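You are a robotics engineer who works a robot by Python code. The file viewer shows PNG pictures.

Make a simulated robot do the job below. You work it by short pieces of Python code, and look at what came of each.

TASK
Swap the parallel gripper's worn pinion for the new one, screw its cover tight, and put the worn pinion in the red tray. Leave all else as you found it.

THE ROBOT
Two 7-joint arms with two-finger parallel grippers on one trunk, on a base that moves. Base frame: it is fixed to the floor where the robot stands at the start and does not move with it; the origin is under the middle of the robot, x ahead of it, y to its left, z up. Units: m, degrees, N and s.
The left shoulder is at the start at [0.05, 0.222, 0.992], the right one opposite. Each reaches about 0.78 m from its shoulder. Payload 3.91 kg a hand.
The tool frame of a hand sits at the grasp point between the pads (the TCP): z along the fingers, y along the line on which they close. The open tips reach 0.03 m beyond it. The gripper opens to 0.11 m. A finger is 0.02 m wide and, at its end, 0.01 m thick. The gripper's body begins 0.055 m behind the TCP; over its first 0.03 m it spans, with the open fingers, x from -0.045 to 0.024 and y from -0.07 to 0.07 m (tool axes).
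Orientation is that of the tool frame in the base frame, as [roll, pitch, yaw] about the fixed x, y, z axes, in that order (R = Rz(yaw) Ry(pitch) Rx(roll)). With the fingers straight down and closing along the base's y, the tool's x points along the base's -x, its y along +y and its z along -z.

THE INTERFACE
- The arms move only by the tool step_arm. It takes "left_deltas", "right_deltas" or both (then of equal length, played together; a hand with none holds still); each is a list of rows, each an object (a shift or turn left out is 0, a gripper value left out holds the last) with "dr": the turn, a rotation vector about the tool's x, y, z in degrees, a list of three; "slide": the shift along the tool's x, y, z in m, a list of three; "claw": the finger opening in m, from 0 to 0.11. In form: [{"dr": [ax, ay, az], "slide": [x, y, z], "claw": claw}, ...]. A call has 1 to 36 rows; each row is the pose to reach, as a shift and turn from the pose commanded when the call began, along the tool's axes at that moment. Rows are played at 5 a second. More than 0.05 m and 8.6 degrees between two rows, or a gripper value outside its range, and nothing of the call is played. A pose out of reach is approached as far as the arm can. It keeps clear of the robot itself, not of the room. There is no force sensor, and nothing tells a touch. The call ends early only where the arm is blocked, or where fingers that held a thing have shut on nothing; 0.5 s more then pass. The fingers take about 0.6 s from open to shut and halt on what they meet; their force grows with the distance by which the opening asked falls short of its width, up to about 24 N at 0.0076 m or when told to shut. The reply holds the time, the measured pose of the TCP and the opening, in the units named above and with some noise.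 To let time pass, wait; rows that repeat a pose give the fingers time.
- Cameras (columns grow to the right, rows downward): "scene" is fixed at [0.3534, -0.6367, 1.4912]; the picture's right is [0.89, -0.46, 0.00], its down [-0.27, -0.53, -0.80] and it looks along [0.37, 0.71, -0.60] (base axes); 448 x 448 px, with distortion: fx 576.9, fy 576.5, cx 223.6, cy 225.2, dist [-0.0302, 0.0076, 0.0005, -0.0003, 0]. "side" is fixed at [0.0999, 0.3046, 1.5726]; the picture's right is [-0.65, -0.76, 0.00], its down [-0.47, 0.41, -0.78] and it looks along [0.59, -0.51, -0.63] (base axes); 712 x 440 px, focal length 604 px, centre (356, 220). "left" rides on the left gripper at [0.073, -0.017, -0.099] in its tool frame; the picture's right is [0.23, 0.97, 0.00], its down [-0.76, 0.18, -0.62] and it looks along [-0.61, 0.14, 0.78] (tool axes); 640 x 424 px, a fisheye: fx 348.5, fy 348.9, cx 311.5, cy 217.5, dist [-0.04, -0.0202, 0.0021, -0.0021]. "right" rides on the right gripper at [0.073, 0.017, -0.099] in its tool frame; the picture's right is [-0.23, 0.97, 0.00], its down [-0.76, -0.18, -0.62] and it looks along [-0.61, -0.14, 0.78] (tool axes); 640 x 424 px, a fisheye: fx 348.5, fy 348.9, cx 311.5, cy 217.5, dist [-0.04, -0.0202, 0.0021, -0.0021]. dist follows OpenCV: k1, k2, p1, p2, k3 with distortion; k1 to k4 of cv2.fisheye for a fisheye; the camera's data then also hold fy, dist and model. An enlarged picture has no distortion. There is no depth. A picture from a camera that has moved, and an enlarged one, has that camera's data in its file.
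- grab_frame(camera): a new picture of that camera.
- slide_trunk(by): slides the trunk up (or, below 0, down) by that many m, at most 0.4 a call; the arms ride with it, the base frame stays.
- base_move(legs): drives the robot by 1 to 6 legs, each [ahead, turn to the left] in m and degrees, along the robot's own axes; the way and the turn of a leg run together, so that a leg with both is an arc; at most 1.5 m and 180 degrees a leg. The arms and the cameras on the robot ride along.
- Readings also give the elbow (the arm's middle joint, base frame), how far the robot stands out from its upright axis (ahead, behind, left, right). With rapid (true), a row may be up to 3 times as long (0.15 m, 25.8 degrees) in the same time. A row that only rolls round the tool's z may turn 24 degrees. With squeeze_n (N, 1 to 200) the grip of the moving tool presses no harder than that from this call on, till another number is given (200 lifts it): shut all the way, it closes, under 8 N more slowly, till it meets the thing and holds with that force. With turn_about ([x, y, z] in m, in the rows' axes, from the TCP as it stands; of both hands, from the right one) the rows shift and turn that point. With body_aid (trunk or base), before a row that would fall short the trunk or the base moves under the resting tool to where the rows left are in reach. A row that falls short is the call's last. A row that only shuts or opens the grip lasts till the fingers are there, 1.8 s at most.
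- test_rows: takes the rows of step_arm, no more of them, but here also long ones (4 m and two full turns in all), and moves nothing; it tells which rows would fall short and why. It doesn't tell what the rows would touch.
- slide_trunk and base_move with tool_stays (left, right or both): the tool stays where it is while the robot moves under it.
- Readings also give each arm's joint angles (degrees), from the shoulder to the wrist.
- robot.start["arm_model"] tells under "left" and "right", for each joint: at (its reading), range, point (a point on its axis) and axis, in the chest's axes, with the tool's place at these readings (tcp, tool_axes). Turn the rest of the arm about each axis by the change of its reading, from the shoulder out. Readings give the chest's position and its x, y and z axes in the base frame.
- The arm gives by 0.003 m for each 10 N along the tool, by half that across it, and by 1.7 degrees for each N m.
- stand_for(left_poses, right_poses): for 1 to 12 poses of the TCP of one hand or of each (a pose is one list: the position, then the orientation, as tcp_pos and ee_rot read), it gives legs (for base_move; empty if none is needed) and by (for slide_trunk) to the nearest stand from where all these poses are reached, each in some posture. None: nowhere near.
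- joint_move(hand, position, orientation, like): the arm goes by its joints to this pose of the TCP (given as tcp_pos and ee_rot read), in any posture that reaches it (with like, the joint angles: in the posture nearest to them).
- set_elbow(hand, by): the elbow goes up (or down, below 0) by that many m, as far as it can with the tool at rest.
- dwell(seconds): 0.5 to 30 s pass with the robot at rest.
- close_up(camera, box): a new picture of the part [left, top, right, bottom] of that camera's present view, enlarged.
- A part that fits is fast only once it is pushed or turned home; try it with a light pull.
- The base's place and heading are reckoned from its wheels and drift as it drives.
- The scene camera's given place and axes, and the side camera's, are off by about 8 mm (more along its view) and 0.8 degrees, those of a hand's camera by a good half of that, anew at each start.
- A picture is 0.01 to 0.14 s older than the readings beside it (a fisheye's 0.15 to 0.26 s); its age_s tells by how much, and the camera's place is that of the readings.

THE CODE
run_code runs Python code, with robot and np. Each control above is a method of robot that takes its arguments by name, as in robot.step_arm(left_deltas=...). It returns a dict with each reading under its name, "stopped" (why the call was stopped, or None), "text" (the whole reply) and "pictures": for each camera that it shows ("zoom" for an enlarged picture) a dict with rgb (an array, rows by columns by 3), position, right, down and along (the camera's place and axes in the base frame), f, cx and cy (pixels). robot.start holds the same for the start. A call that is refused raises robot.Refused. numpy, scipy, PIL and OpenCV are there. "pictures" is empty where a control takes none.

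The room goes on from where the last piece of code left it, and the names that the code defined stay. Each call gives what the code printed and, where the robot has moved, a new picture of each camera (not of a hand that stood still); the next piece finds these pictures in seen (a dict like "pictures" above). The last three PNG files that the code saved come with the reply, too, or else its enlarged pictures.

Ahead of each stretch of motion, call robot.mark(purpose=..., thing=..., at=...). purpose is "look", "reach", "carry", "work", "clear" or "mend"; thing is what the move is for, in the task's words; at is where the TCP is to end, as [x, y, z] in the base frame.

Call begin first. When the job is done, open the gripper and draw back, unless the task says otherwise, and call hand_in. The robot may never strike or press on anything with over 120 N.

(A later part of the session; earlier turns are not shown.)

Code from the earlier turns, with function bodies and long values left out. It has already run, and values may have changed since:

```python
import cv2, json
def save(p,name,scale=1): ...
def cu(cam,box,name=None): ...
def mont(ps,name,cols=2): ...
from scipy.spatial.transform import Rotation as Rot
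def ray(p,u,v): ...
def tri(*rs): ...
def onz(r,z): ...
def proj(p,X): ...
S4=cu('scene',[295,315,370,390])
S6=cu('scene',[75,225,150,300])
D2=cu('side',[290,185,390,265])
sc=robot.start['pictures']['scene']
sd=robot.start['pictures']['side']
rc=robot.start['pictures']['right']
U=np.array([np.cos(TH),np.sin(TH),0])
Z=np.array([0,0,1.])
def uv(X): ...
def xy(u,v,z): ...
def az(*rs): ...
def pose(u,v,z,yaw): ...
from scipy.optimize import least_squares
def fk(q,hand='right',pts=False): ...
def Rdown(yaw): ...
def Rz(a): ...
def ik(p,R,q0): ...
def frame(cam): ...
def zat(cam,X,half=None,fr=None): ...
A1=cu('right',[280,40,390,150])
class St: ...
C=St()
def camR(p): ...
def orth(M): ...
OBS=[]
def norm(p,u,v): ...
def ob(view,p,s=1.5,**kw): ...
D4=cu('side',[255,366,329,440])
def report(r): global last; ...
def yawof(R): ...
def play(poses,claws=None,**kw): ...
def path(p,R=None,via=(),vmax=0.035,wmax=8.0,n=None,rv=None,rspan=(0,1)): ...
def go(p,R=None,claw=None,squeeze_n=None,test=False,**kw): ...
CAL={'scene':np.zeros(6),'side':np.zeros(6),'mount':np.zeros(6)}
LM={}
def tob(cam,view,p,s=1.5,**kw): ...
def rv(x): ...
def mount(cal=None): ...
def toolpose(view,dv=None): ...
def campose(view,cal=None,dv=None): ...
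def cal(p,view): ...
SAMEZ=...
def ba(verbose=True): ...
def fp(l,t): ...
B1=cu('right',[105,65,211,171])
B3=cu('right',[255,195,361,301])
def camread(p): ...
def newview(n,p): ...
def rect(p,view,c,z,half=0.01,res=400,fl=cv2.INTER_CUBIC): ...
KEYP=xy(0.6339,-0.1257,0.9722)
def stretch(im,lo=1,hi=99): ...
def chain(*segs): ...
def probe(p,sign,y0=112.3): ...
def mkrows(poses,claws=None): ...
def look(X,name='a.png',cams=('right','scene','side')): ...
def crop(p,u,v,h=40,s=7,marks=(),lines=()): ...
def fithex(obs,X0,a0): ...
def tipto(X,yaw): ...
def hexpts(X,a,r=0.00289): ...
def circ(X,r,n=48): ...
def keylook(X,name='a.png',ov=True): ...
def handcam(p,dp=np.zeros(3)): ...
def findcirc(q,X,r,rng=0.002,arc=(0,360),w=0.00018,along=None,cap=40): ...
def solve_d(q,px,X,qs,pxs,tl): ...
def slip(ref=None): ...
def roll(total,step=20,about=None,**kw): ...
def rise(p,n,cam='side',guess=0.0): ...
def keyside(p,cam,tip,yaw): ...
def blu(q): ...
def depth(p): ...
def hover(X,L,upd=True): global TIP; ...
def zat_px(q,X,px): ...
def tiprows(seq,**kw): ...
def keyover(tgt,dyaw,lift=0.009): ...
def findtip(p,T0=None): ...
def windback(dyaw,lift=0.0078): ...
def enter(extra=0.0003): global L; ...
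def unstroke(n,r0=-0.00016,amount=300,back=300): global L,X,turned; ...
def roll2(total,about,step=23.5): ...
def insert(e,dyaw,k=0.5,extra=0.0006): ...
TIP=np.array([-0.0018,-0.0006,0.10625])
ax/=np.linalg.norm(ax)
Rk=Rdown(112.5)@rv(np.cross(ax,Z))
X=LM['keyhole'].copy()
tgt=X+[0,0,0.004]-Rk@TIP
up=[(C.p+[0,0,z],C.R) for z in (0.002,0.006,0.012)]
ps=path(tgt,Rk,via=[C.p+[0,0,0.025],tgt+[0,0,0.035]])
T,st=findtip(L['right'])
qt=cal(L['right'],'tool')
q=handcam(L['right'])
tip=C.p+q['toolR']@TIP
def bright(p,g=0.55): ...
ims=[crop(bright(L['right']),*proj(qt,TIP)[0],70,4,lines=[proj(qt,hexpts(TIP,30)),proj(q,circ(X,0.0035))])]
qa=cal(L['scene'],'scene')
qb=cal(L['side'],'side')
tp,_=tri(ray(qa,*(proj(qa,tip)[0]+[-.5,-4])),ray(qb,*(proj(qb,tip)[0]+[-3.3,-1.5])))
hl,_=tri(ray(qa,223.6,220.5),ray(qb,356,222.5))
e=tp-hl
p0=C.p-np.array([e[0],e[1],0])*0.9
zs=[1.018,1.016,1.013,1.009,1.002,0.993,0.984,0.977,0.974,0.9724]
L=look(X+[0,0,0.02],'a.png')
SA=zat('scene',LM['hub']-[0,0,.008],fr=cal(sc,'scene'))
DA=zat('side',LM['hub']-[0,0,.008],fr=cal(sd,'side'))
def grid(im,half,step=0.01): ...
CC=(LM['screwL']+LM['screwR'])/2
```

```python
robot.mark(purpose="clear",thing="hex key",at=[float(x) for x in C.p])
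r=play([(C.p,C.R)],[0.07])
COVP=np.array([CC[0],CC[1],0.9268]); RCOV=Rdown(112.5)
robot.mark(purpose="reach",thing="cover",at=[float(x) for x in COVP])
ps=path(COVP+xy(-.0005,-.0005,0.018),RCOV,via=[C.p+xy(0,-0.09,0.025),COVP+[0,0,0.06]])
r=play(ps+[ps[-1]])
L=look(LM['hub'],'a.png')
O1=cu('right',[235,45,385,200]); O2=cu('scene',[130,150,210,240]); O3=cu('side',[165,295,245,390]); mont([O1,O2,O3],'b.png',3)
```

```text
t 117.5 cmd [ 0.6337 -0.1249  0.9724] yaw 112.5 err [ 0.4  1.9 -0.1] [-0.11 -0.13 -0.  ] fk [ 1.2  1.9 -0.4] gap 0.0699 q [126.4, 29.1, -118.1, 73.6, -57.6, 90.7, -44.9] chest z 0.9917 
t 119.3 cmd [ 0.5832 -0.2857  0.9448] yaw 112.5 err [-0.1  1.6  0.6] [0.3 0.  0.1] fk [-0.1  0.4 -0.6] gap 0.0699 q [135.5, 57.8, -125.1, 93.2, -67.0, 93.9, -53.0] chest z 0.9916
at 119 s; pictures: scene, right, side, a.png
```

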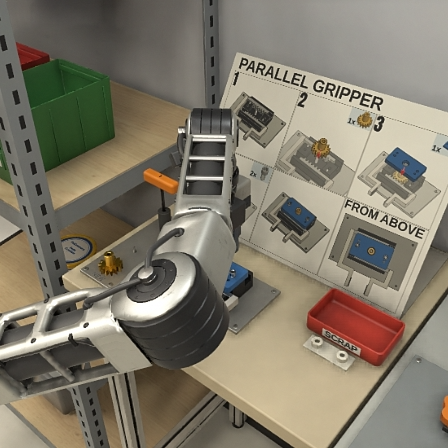

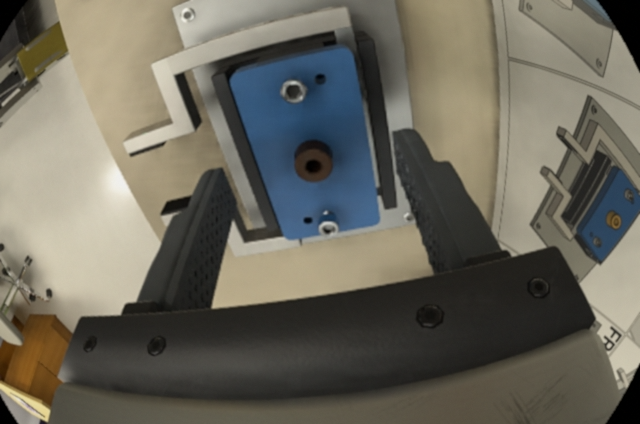

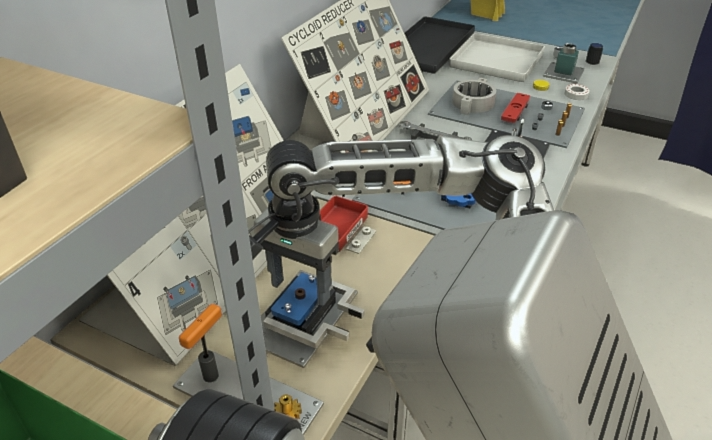

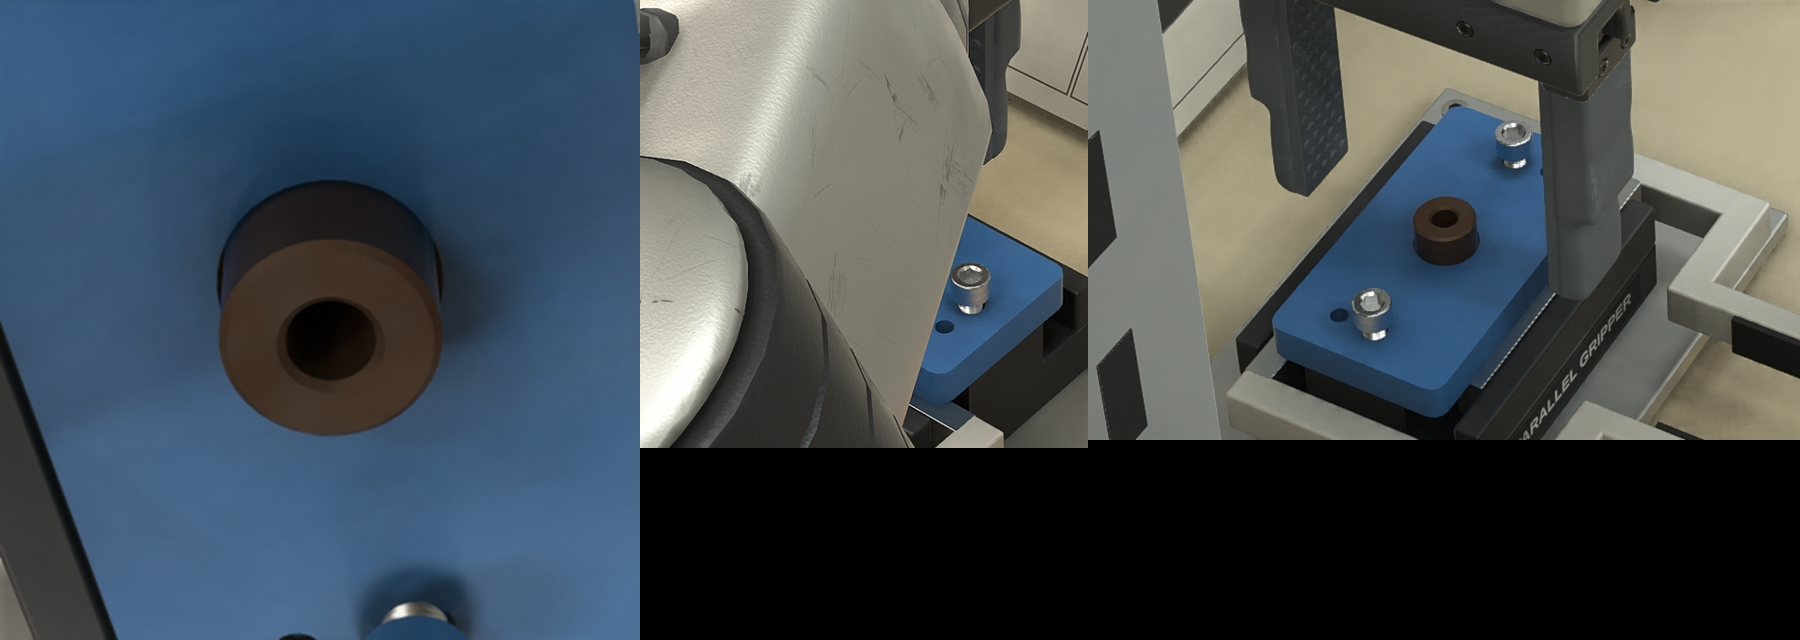

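```python
RAD={n:0.00175 for n in LM if n[0] in 'nb' and n!='newp'}; RAD.update(dowL=0.0023,dowR=0.0023,hub=0.0079,newp=0.0079)
def hz(X,half=53):
    fr=dict(rc); t,Rm=mount(); R=C.R@Rm; fr.update(position=C.p+C.R@t,right=R[:,0],down=R[:,1],along=R[:,2])
    return zat('right',X,half=half,fr=fr)
def locate(names,view=None,name='l.png',pts=None):
    ms=[];ims=[]
    items=[(n,LM[n],RAD[n]) for n in names]+(pts or [])
    for n,Xn,rn in items:
        p=hz(Xn); q=handcam(p); c,s=findcirc(q,Xn,rn,rng=0.002,w=0.00015)
        px=proj(q,c)[0]; ms.append((n,Xn,p,px)); rp=np.linalg.norm(proj(q,circ(c,rn))-px,axis=1).max()
        h=int(max(35,rp*1.3)); ims.append(cv2.resize(crop(bright(p,0.7),*px,h,4,lines=[proj(q,circ(c,rn))]),(300,300),interpolation=cv2.INTER_AREA))
    if name: mont(ims,name,min(5,len(ims)))
    R0=q['toolR']; t,Rm=mount()
    def f(x):
        R=rv(x[3:])@R0; o=C.p+x[:3]+R@t; r=[]
        for n,Xn,p,px in ms:
            Xc=(Xn-o)@(R@Rm); a,b=norm(p,*px); r+=[(Xc[0]-a*Xc[2])/0.0001,(Xc[1]-b*Xc[2])/0.0001]
        return np.r_[r,x[:3]/0.001,np.degrees(x[3:])/[0.07,0.07,0.15]]
    s=least_squares(f,np.zeros(6),x_scale=0.001,loss='soft_l1',f_scale=2)
    R=rv(s.x[3:])@R0
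    print('true-cmd',(uv(s.x[:3])*1000).round(2),'rot',uv(np.degrees(Rot.from_matrix(R@C.R.T).as_rotvec())).round(2),'res',s.fun[:-6].round(1))
    if view:
        newview(view,ms[0][2])
        for n,Xn,p,px in ms:
            if n in LM: ob(view,p,**{n:tuple(px)})
    return C.p+s.x[:3],R
pt,Rt=locate(['baseNL','baseFR','dowL','dowR','hub'],'v7')
print('finger tips centre - cover centre',uv(pt+Rt@[0,0,0.0294]-np.r_[CC[:2],0.9053])*1000)
mont([O2,O3],'b.png',2)
```

```text
true-cmd [-0.75  1.06  0.83] rot [ 0.27 -0.01  0.08] res [-0.8  0.8  0.   1.4  0.4 -0.9 -0.1 -1.2  0.4 -0.1]
cam-derived err [ 0.4  1.8 -1.1] [ 0.34 -0.03 -0.01]
finger tips centre - cover centre [-1.2435  0.7009 10.9316]
at 119 s; pictures: l.png, b.png
```

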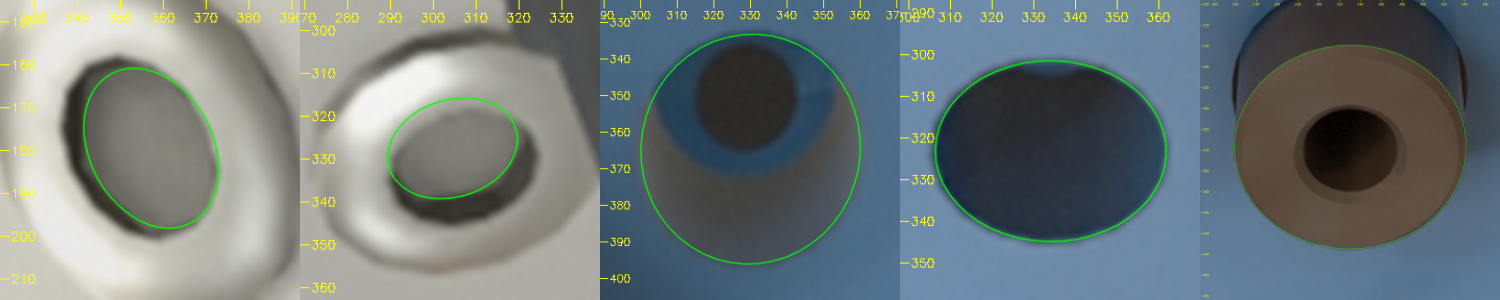

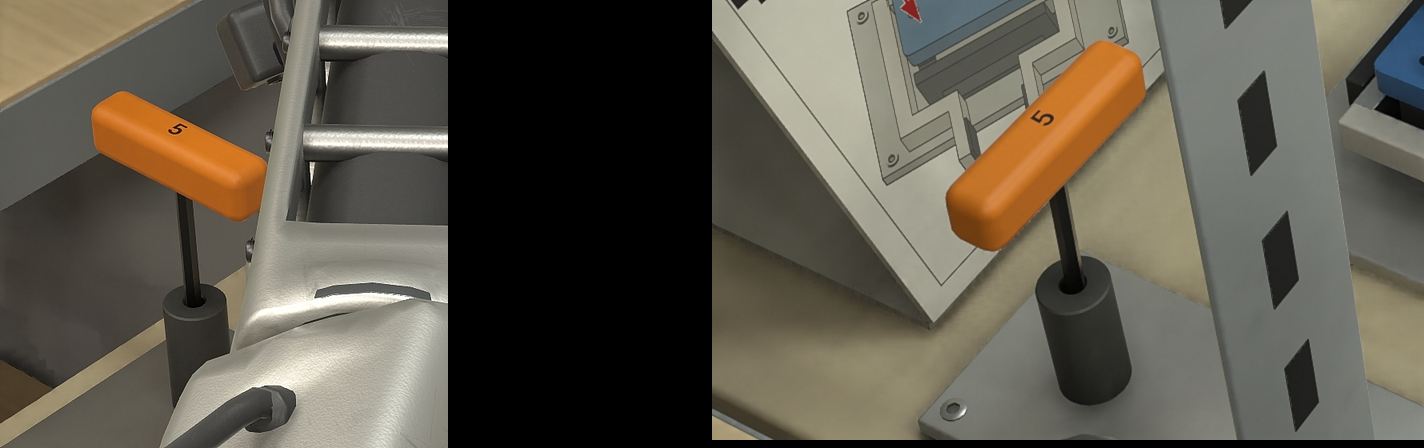

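```python
ps=path(C.p+xy(.0011,-.0007,-.0186),n=4)
r=play(ps+[ps[-1]]*2,[0.06]*(len(ps)+1)+[0.0])
ptG,RtG=locate(['baseNL','dowL','dowR','hub'],'v8')
print('finger tips centre - cover centre',uv(ptG+RtG@[0,0,0.0294]-np.r_[CC[:2],0.9053])*1000)
COVG=(C.p.copy(),C.R.copy())
L=look(LM['hub'],'a.png',cams=('side',))
```

```text
t 121.4 cmd [ 0.5843 -0.2864  0.9262] yaw 112.5 err [-1.   1.8 -0.2] [0.1 0.  0.3] fk [ 0.2  0.  -1.3] gap 0.0494 q [132.0, 59.2, -123.1, 94.6, -69.5, 92.8, -52.5] chest z 0.9906 
true-cmd [-0.16  0.97 -0.75] rot [0.08 0.05 0.31] res [ 0.2  0.1 -1.  -1.3 -1.1 -0.8  2.6  2.7]
cam-derived err [0.3 1.5 0.3] [0.08 0.05 0.32]
finger tips centre - cover centre [ 0.4153 -0.1886 -9.2492]
at 121 s; pictures: scene, right, side, l.png, a.png
```

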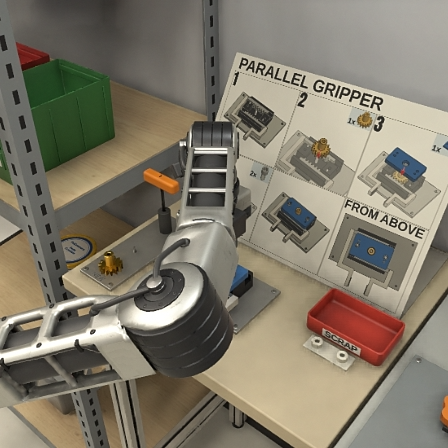

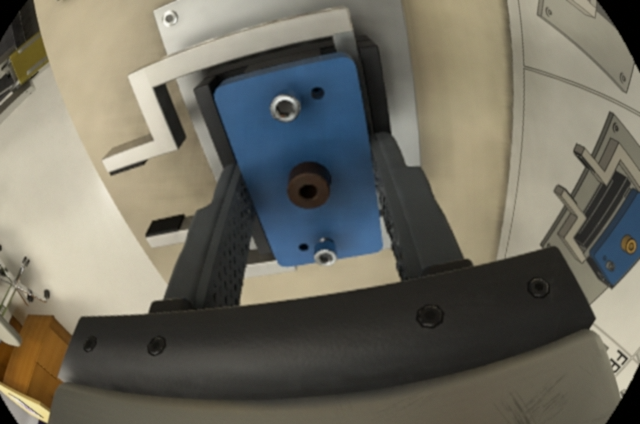

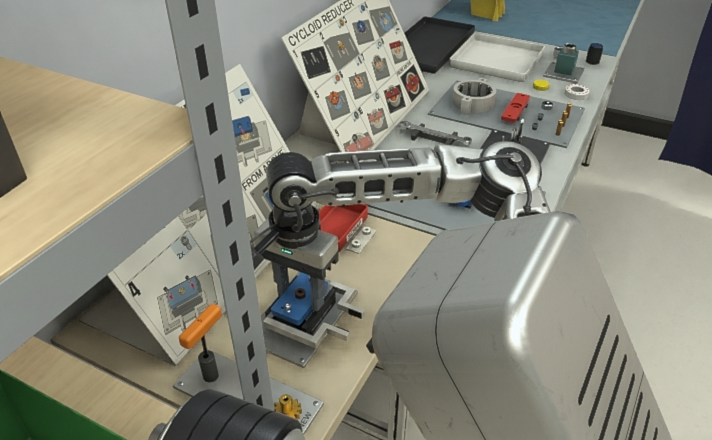

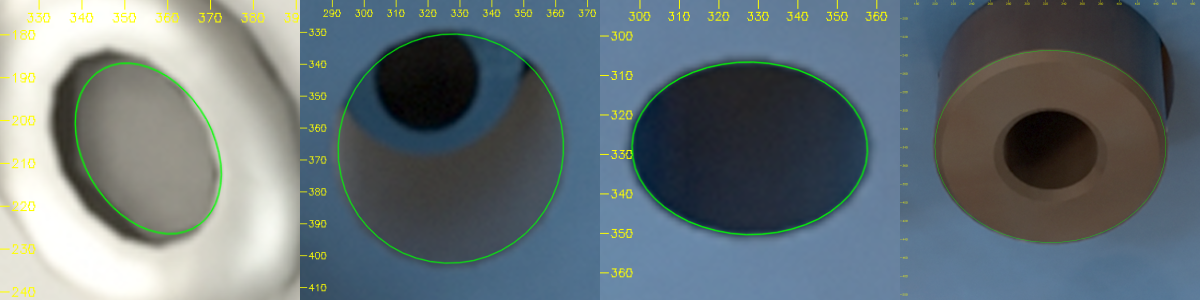

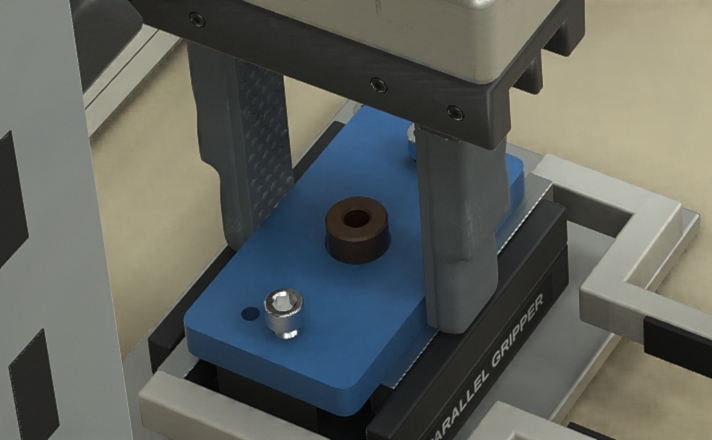

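```python
OBS[:]=[o for o in OBS if o[0]!='v8']
PARK=xy(0.505,-0.44,0.0)
robot.mark(purpose="carry",thing="cover, with its loose screws, to the bench",at=[float(PARK[0]),float(PARK[1]),0.891])
p0=C.p+xy(-.0003,0,0)
r=play([(p0+[0,0,z],C.R) for z in (0.001,0.003,0.005,0.0075,0.0095,0.01)])
L=look(LM['hub'],None,cams=('side',)); O1=cu('right',[190,40,420,270]); mont([O1,L['side']],'a.png',2)
```

```text
t 122.8 cmd [ 0.584  -0.2864  0.9362] yaw 112.5 err [ 0.4  1.2 -0.5] [ 0.  -0.1  0.1] fk [ 0.9 -0.  -1.8] gap 0.0494 q [132.7, 58.8, -122.5, 93.9, -69.1, 94.0, -52.4] chest z 0.9906
at 123 s; pictures: scene, right, side, a.png
```

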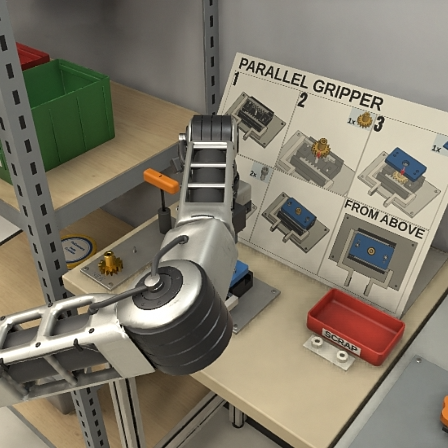

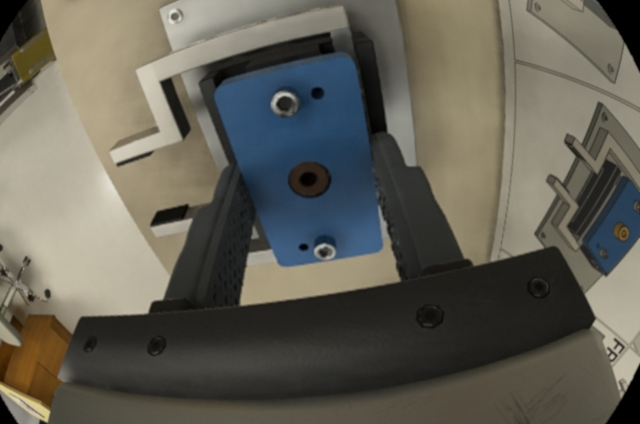

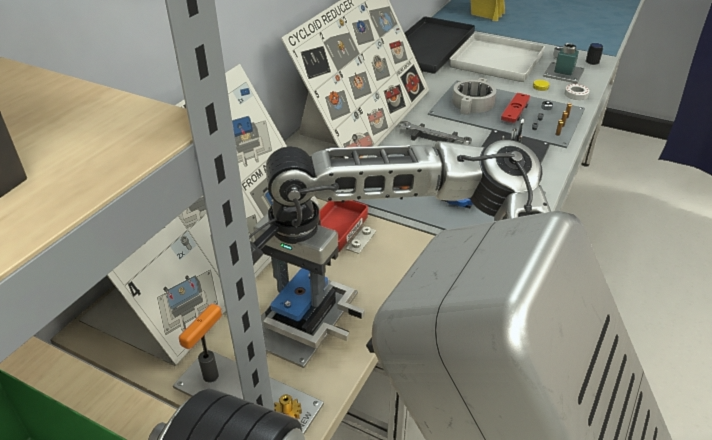

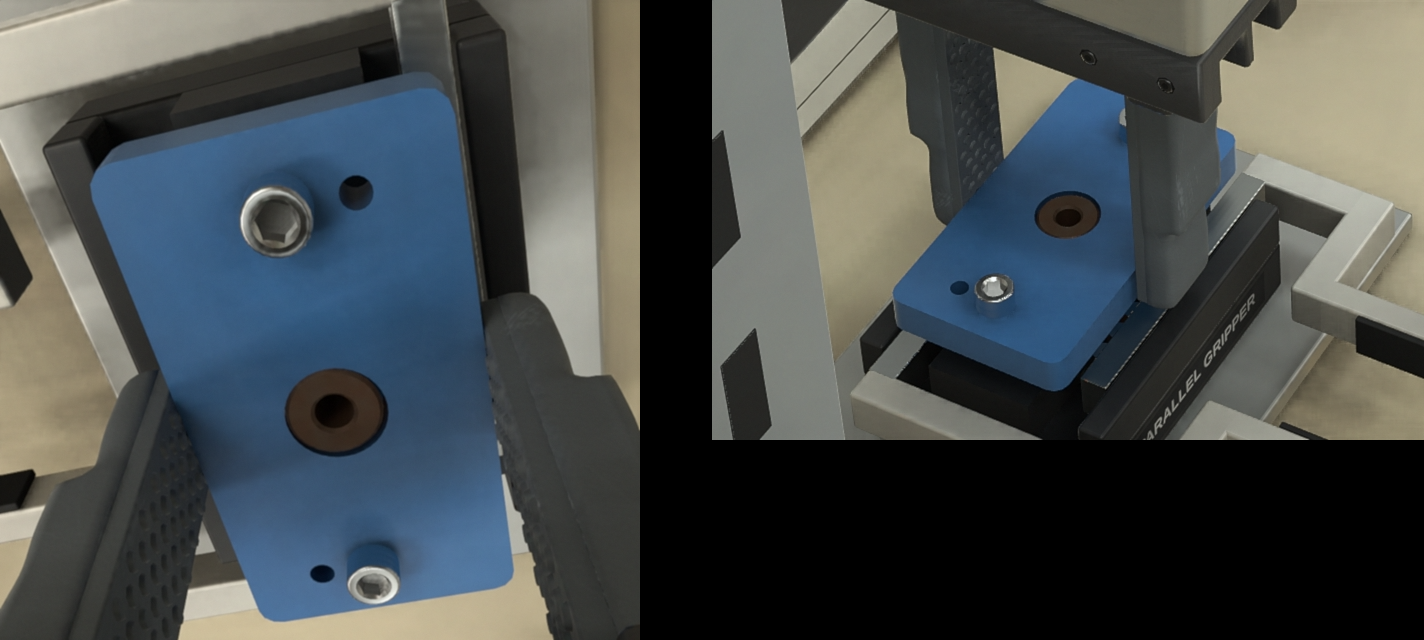

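```python
a,e1=tri(ray(cal(S6,'scene'),213,383),ray(cal(D4,'side'),543,215)); b,e2=tri(ray(cal(S6,'scene'),213,398),ray(cal(D4,'side'),545,232)); print(uv(a),e1,uv(b),e2)
a,e1=tri(ray(cal(S4,'scene'),48,192),ray(cal(D2,'side'),462,378));b,e2=tri(ray(cal(S4,'scene'),305,338),ray(cal(D2,'side'),556,256)); print(uv(a),e1,uv(b),e2)
ZT=0.8605
up=[(C.p+[0,0,z],C.R) for z in (0.002,0.006,0.012,0.02)]
tgt=np.array([PARK[0],PARK[1],0.9262-0.8953+ZT+0.008])
p0=C.p.copy(); C.p=up[-1][0]; ps=path(tgt,via=[C.p+[0,0,0.025],np.r_[tgt[:2],C.p[2]+0.02],tgt+[0,0,0.03]],vmax=0.028); C.p=p0
print([uv(p).round(3) for p,_ in ps])
r=play(up+ps)
Xp=np.r_[PARK[:2],ZT+0.005]
L=look(Xp,'a.png',cams=('scene','side'))
SB=zat('scene',LM['hub']-[0,0,.018],fr=cal(sc,'scene')); DB=zat('side',LM['hub']-[0,0,.018],fr=cal(sd,'side')); mont([SB,DB],'b.png')
```

```text
[ 0.4737 -0.1634  0.8642] 0.0005330307114392151 [ 0.4732 -0.1629  0.8588] 0.0006314056632697519
[ 0.5725 -0.4566  0.8592] 0.0002135174781266303 [ 0.5735 -0.5253  0.8593] 0.00018690250123277812
[array([ 0.582, -0.29 ,  0.962]), array([ 0.574, -0.306,  0.968]), array([ 0.562, -0.33 ,  0.97 ]), array([ 0.55 , -0.353,  0.968]), array([ 0.538, -0.377,  0.964]), array([ 0.526, -0.399,  0.957]), array([ 0.515, -0.42 ,  0.945]), array([ 0.507, -0.436,  0.925]), array([ 0.505, -0.44 ,  0.906]), array([ 0.505, -0.44 ,  0.899])]
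t 126.0 cmd [ 0.505  -0.44    0.8994] yaw 112.5 err [ 0.1 -1.5 -0. ] [ 0.  -0.1  0.2] fk [ 1.  -2.1 -1.4] gap 0.0494 q [139.1, 90.5, -120.2, 101.5, -86.6, 108.5, -70.5] chest z 0.9906
at 126 s; pictures: scene, right, side, a.png, b.png
```

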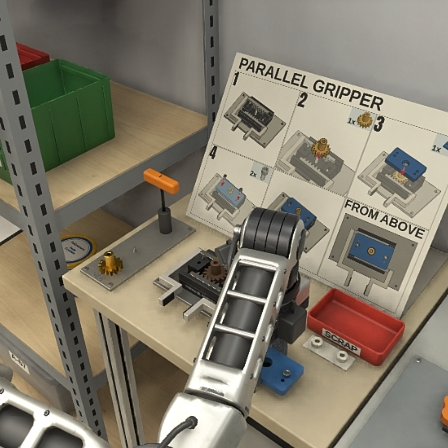

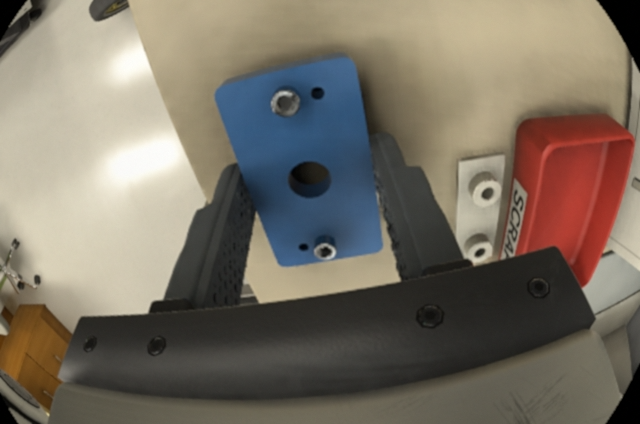

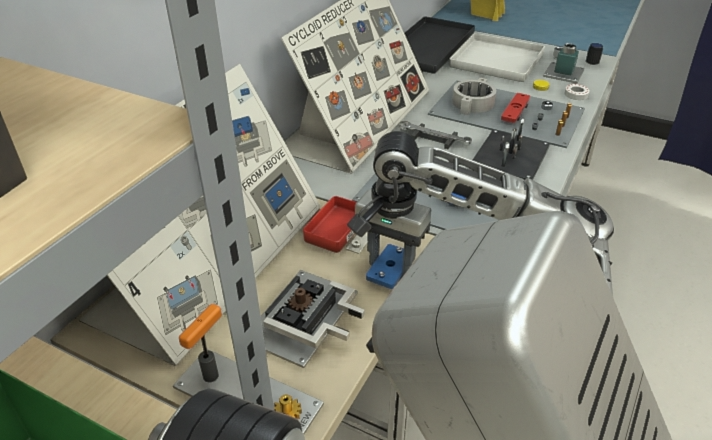

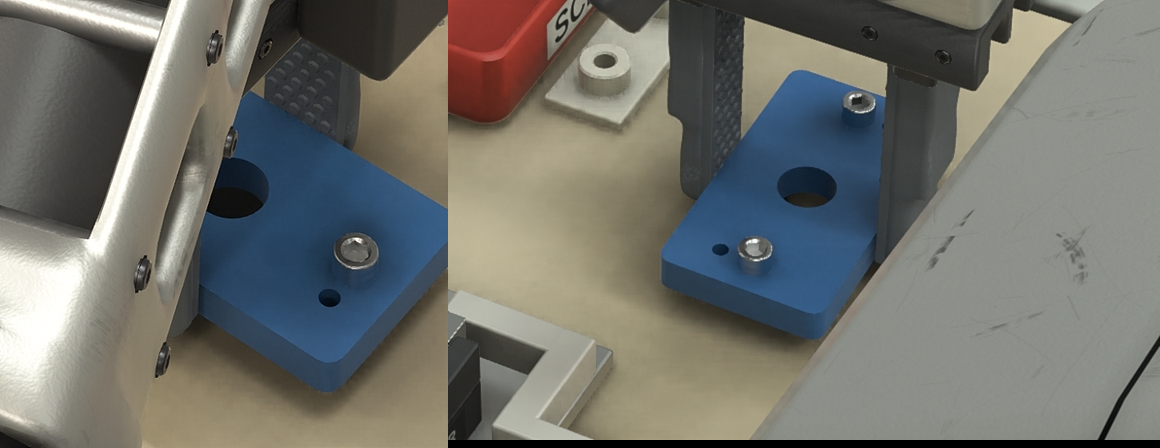

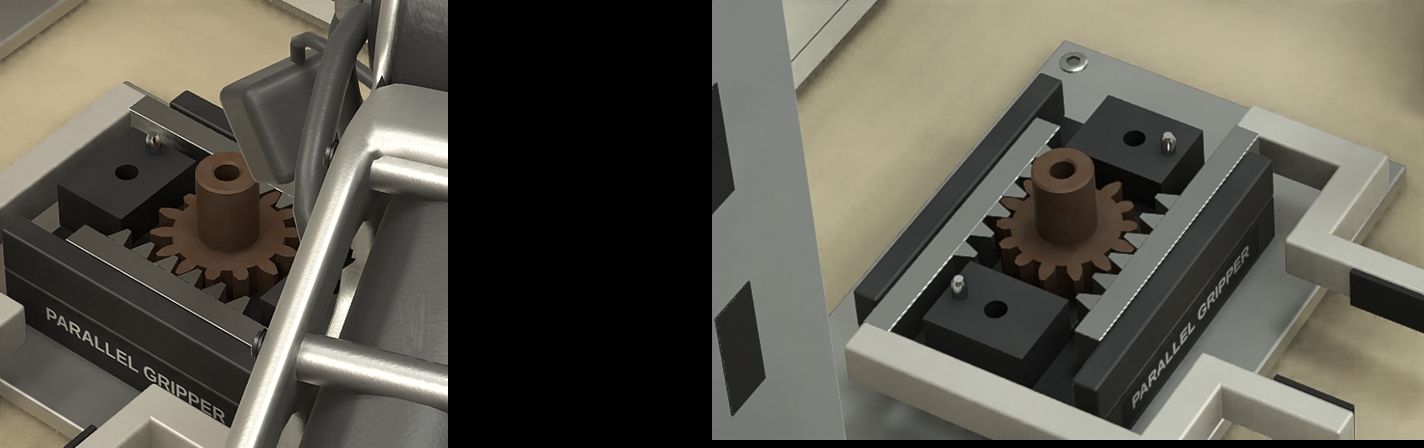

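```python
ZT=0.859
a,e1=tri(ray(cal(L['scene'],'scene'),356,250),ray(cal(L['side'],'side'),410,102)); gap=a[2]-0.0157-ZT; print(uv(a),e1,'gap',gap)
assert 0.006<gap<0.012
p0=C.p.copy()
r=play([(p0-[0,0,(gap+0.0004)*f],C.R) for f in (0.2,0.45,0.65,0.8,0.92,1)])
L=look(Xp,'a.png',cams=('scene','side')); O1=cu('right',[190,40,420,270],'b.png')
```

```text
[ 0.5054 -0.4749  0.8835] 5.767511811398838e-05 gap 0.00880961495320487
t 127.4 cmd [ 0.505  -0.44    0.8902] yaw 112.5 err [1.1 0.8 0.9] [ 0.1 -0.1  0.2] fk [ 1.5 -0.8 -0.2] gap 0.0494 q [138.2, 90.9, -120.6, 102.1, -87.0, 107.2, -70.3] chest z 0.9906
at 127 s; pictures: scene, right, side, a.png, b.png
```

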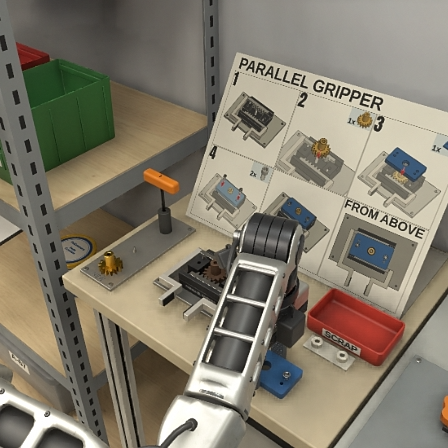

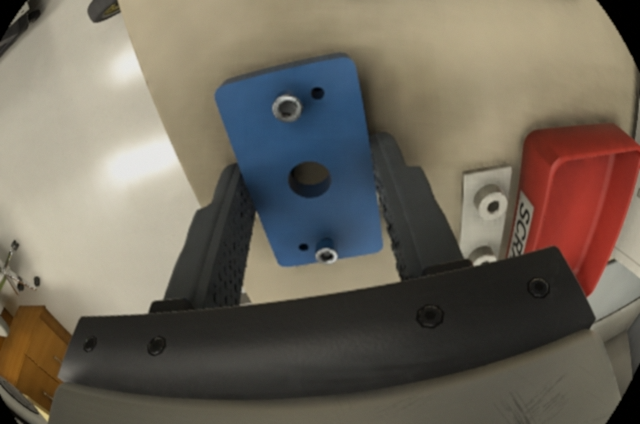

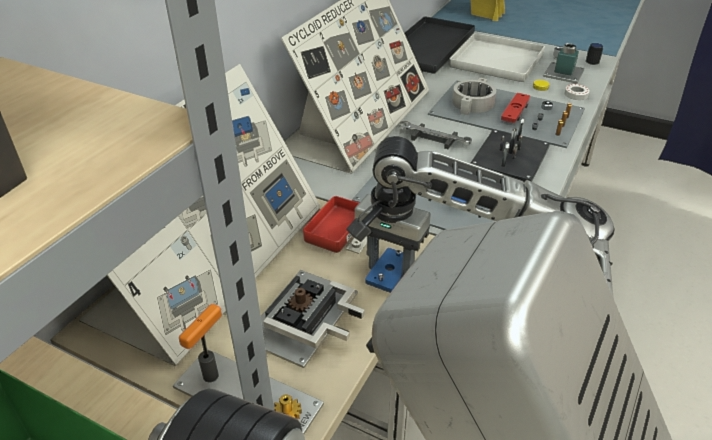

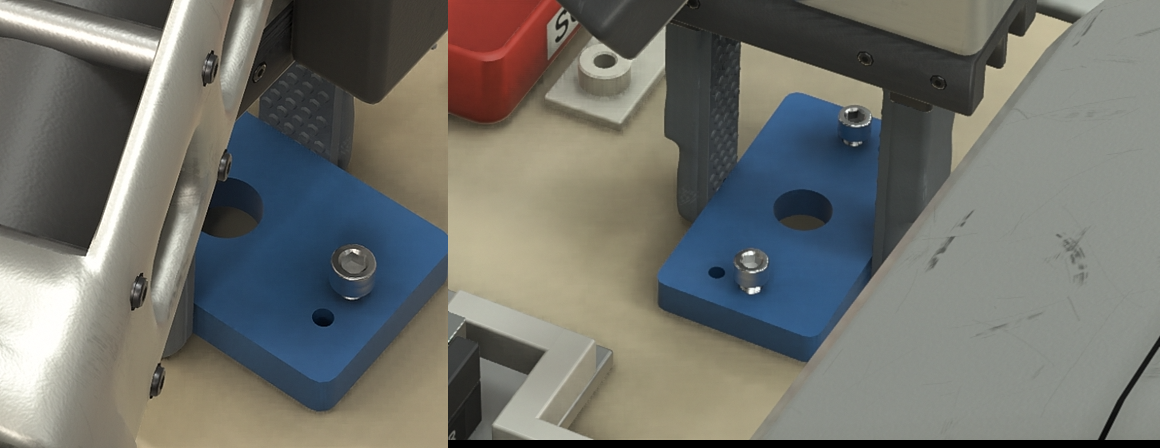

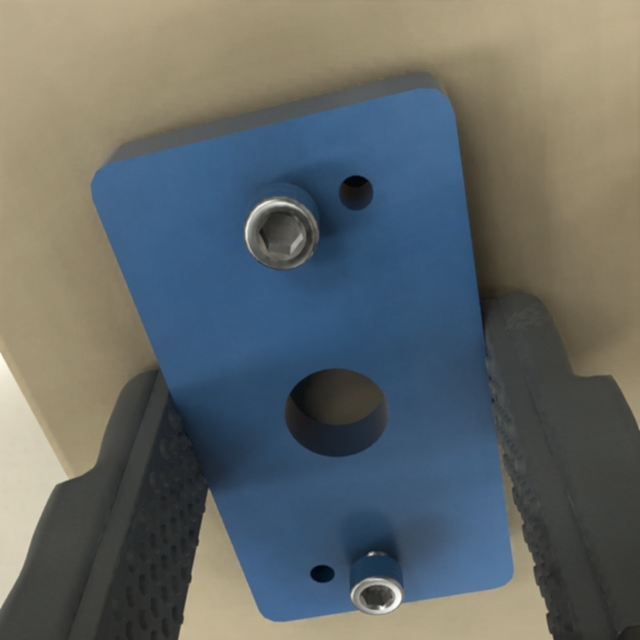

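```python
robot.mark(purpose="clear",thing="cover",at=[float(x) for x in C.p+[0,0,0.03]])
p0=C.p-[0,0,0.0006]
r=play([(p0,C.R),(p0,C.R)],[None,0.066]); COVPARK=(C.p.copy(),C.R.copy())
PING=np.array([LM['hub'][0],LM['hub'][1],0.9137-0.015+0.0294])
robot.mark(purpose="reach",thing="worn pinion",at=[float(x) for x in PING])
tgt=PING+xy(0,-0.0008,0.02)
ps=path(tgt,via=[C.p+[0,0,0.07],C.p+[0,0,0.09],tgt+[0,0,0.03]])
r=play(ps+[ps[-1]],[None]*3+[0.04]*(len(ps)-2))
ptG,RtG=locate(['baseNL','baseFR','hub'],'v9')
P1=hz(LM['hub']-[0,0,0.018],half=60); P2=hz(LM['dowL']-[0,0,0.01]-0.005*U); P3=hz(LM['dowR']-[0,0,0.01]+0.005*U); mont([P1,P2,P3],'a.png',3)
```

```text
t 128.1 cmd [ 0.505  -0.44    0.8896] yaw 112.5 err [1.5 0.9 1.5] [0.1 0.  0.2] fk [ 1.5 -0.6  0.5] gap 0.0662 q [138.1, 90.8, -120.6, 102.0, -86.9, 107.2, -70.3] chest z 0.9907 
t 130.4 cmd [ 0.5836 -0.2861  0.9481] yaw 112.5 err [ 1.   1.8 -0.8] [ 0.  -0.1  0.1] fk [0.4 3.5 0.2] gap 0.0405 q [130.0, 59.1, -116.5, 92.8, -70.2, 97.7, -51.8] chest z 0.9912 
true-cmd [0.24 1.1  0.83] rot [-0.16 -0.1  -0.45] res [ -0.7   0.4  -0.7   2.5   1.9 -10. ]
cam-derived err [0.7 2.6 0.6] [-0.04 -0.16  0.13]
at 130 s; pictures: scene, right, side, l.png, a.png
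```

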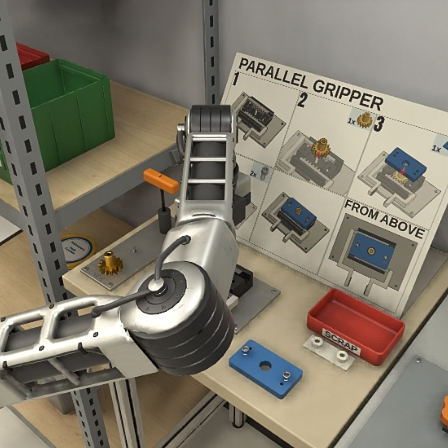

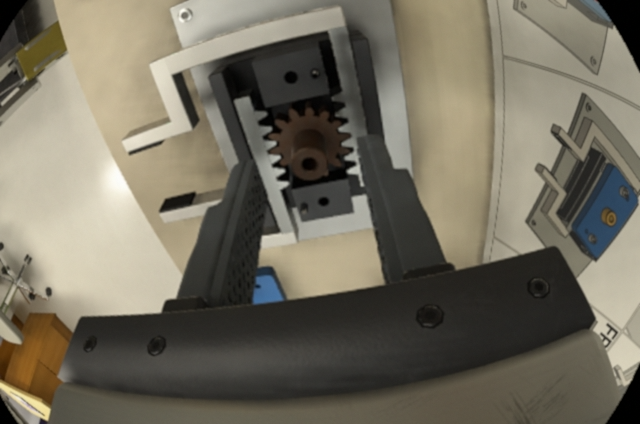

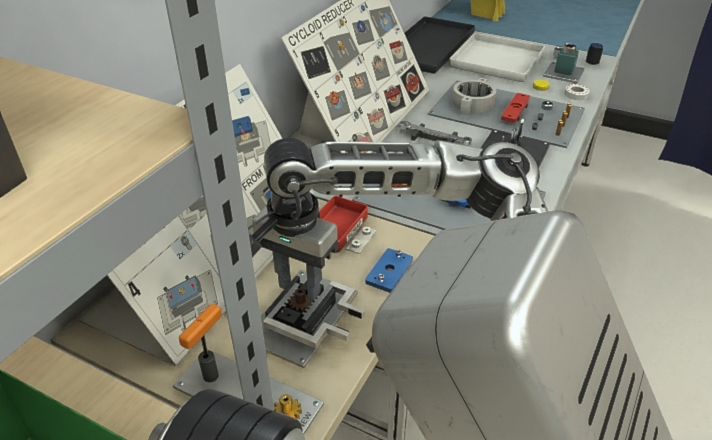

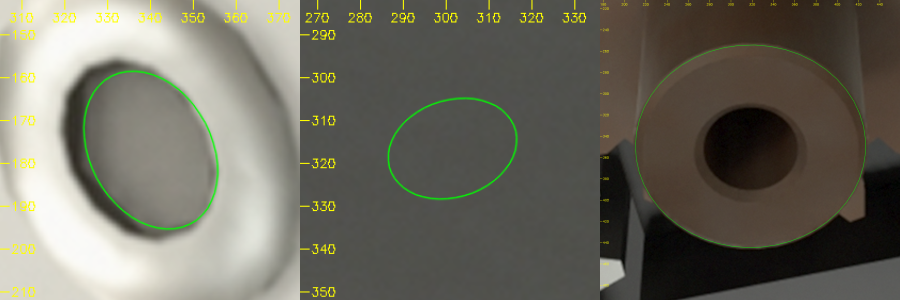

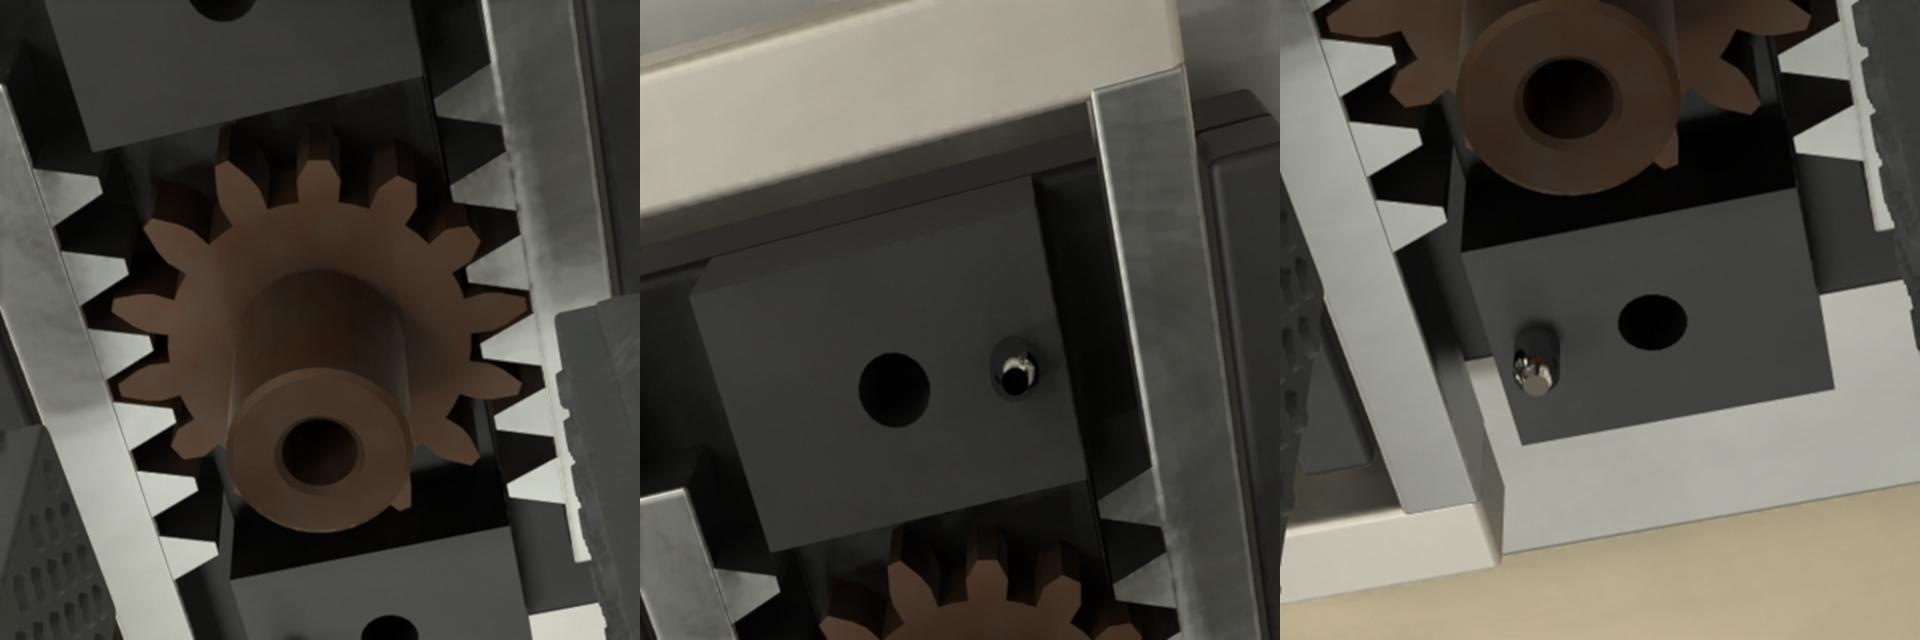

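```python
OBS[:]=[o for o in OBS if not(o[0]=='v9' and o[1] in('baseFR','hub'))]
ob('v9',P2,thL=(254.5,390)); ob('v9',P3,thR=(372.5,322))
for n,p,c,px in (('thL',DB,'side',(283,309)),('thR',DB,'side',(422,138)),('thL',SB,'scene',(126,172))):
    q=cal(p,c); cc,s=findcirc(bright(q),onz(ray(q,*px),0.8953),0.0031,rng=0.001,w=0.0003); print(n,c,proj(q,cc),s); ob(c,p,s=0.7,**{n:tuple(proj(q,cc)[0])})
SAMEZ.append(['thL','thR']); RAD.update(thL=0.003,thR=0.003)
ba(False)
for n in ('thL','thR','screwL','screwR','hub','dowL','dowR','newp'): print(n,uv(LM[n])*1000)
print(CAL['mount'])
AX=(LM['thL']+LM['thR'])/2; print(uv(AX)); 
ims=[bright({'rgb':rect(p,v,uv(AX),0.8937,half=0.03,res=600)})['rgb'] for p,v in ((P1,'v9'),(SB,'scene'),(DB,'side'))]
ims+=[rect(p,v,uv(LM['newp']),LM['newp'][2]-0.02,half=0.03,res=600) for p,v in ((A1,'v1'),(B1,'v2'),(S6,'scene'))]
mont([grid(i,0.03) for i in ims],'a.png',3)
```

```text
thL side [[283.4038 308.9908]] 38.836986231547385
thR side [[421.9621 137.9656]] 38.48369947815776
thL scene [[126.247 171.962]] 38.66403462981831
rms 0.45 []
thL [ 583.3951 -251.291   895.0612]
thR [ 584.1504 -319.2218  895.0509]
screwL [ 583.5082 -251.3342  910.8179]
screwR [ 584.129  -319.1893  910.7888]
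hub [ 583.7423 -285.3059  913.5064]
dowL [ 593.9482 -251.2266  905.1212]
dowR [ 573.6341 -319.334   905.1172]
newp [ 507.1191 -126.2195  894.902 ]
[-0.0025 -0.0012  0.0047  0.0035  0.0059  0.0006]
[ 0.5838 -0.2853  0.8951]
at 130 s; pictures: a.png
```

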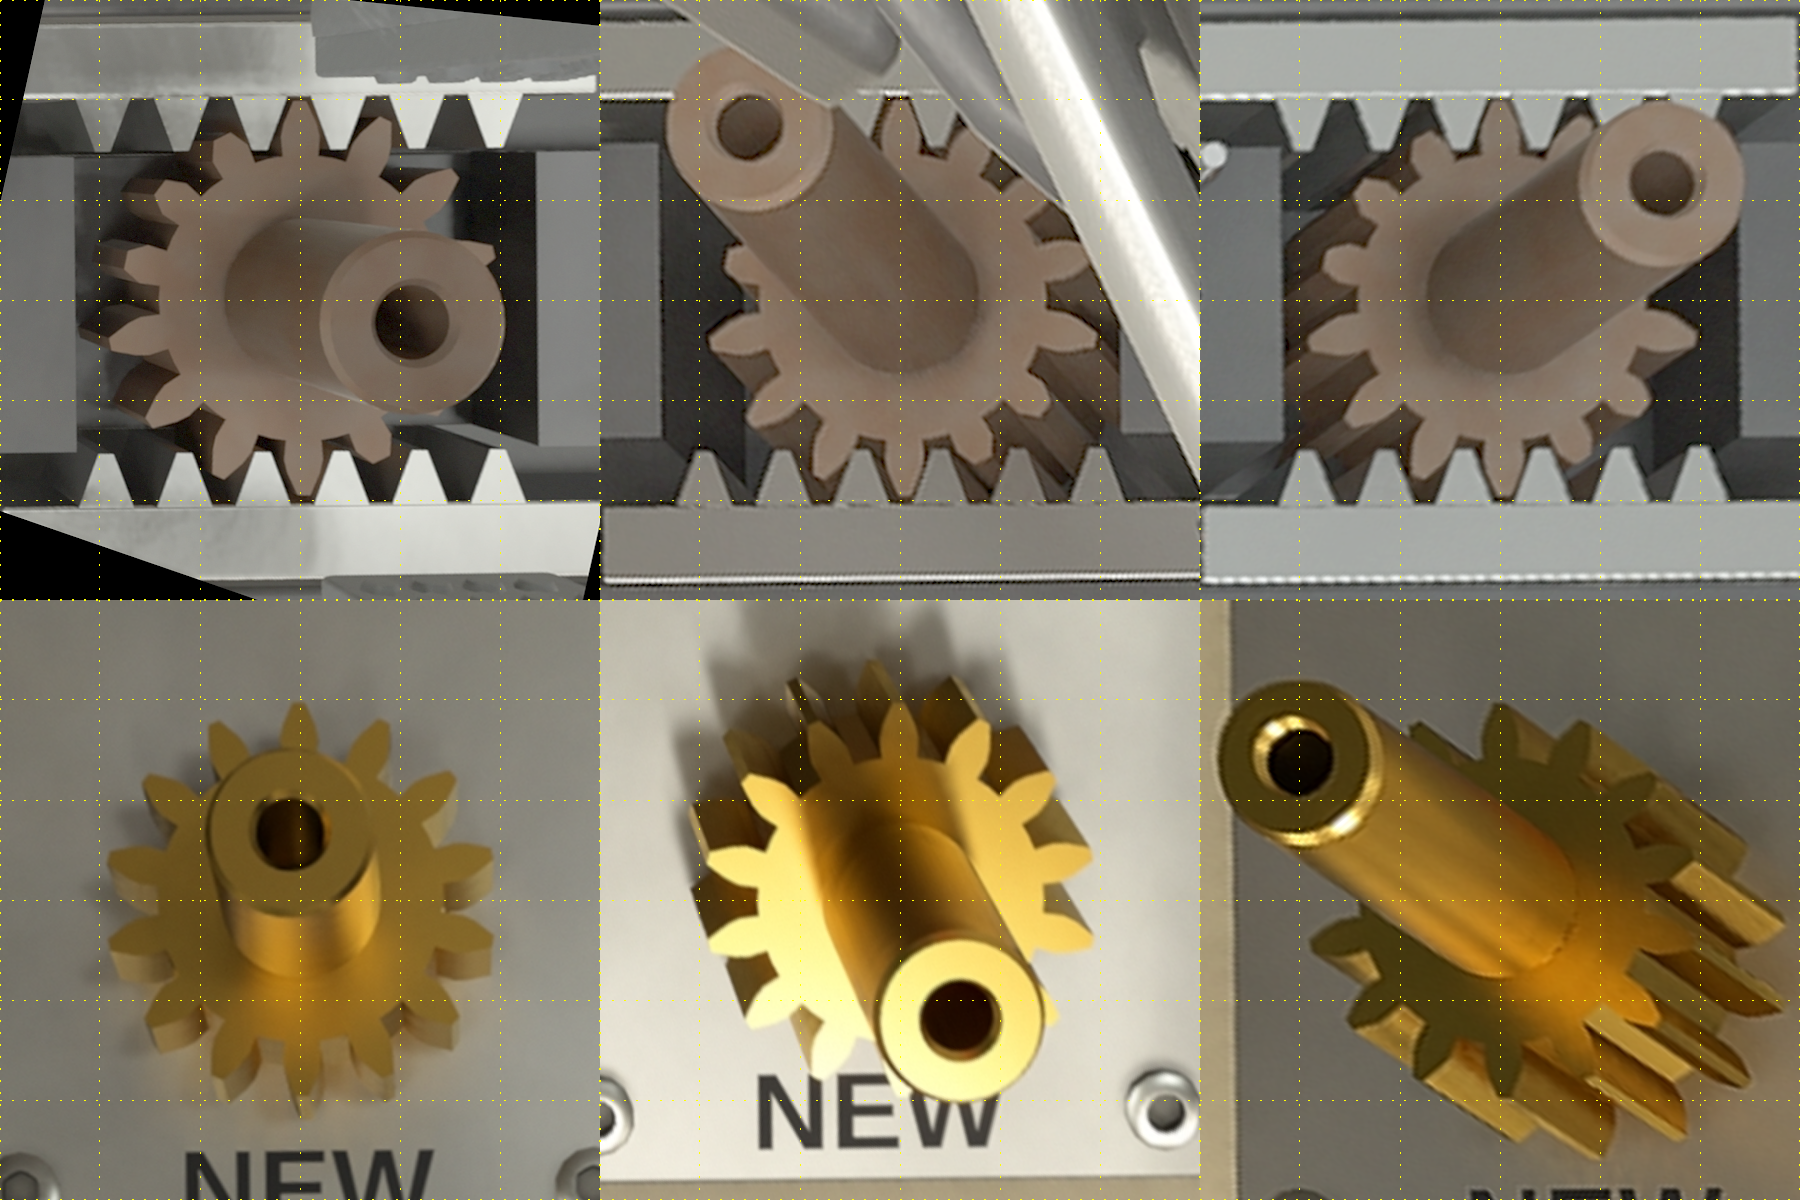

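```python
pt,Rt=locate(['baseNL','thL','thR','hub'],name=None)
e=pt+Rt@[0,0,0.0294]-np.r_[AX[:2],0.8988]; print(uv(e)*1000)
ps=path(C.p-e,n=4)
r=play(ps+[ps[-1]]*2,[0.028]*(len(ps)+1)+[0.0])
ptW,RtW=locate(['baseNL','thL','thR','hub']); print(uv(ptW+RtW@[0,0,0.0294]-np.r_[AX[:2],0.8988])*1000)
WORNG=(C.p.copy(),C.R.copy())
W1=cu('right',[245,100,375,230],'a.png')
```

```text
true-cmd [ 0.75  1.49 -0.24] rot [-0.06 -0.18  0.1 ] res [-0.   0.   0.8 -0.1  0.5  0.5 -1.4 -0.7]
[ 0.7118  0.6427 19.6638]
t 132.0 cmd [ 0.5829 -0.2867  0.9284] yaw 112.5 err [ 0.4  1.5 -0.5] [ 0.  -0.2  0.2] fk [ 0.5  2.4 -0.1] gap 0.015 q [130.0, 60.0, -119.5, 94.7, -70.8, 94.5, -51.7] chest z 0.9907 
true-cmd [ 1.11  1.15 -0.02] rot [-0.03 -0.07  0.22] res [ 0.2 -0.2 -1.1  0.4  0.3  0.9  0.5 -1.4]
[ 0.3061 -0.3221  0.2181]
at 132 s; pictures: scene, right, side, l.png, a.png
```

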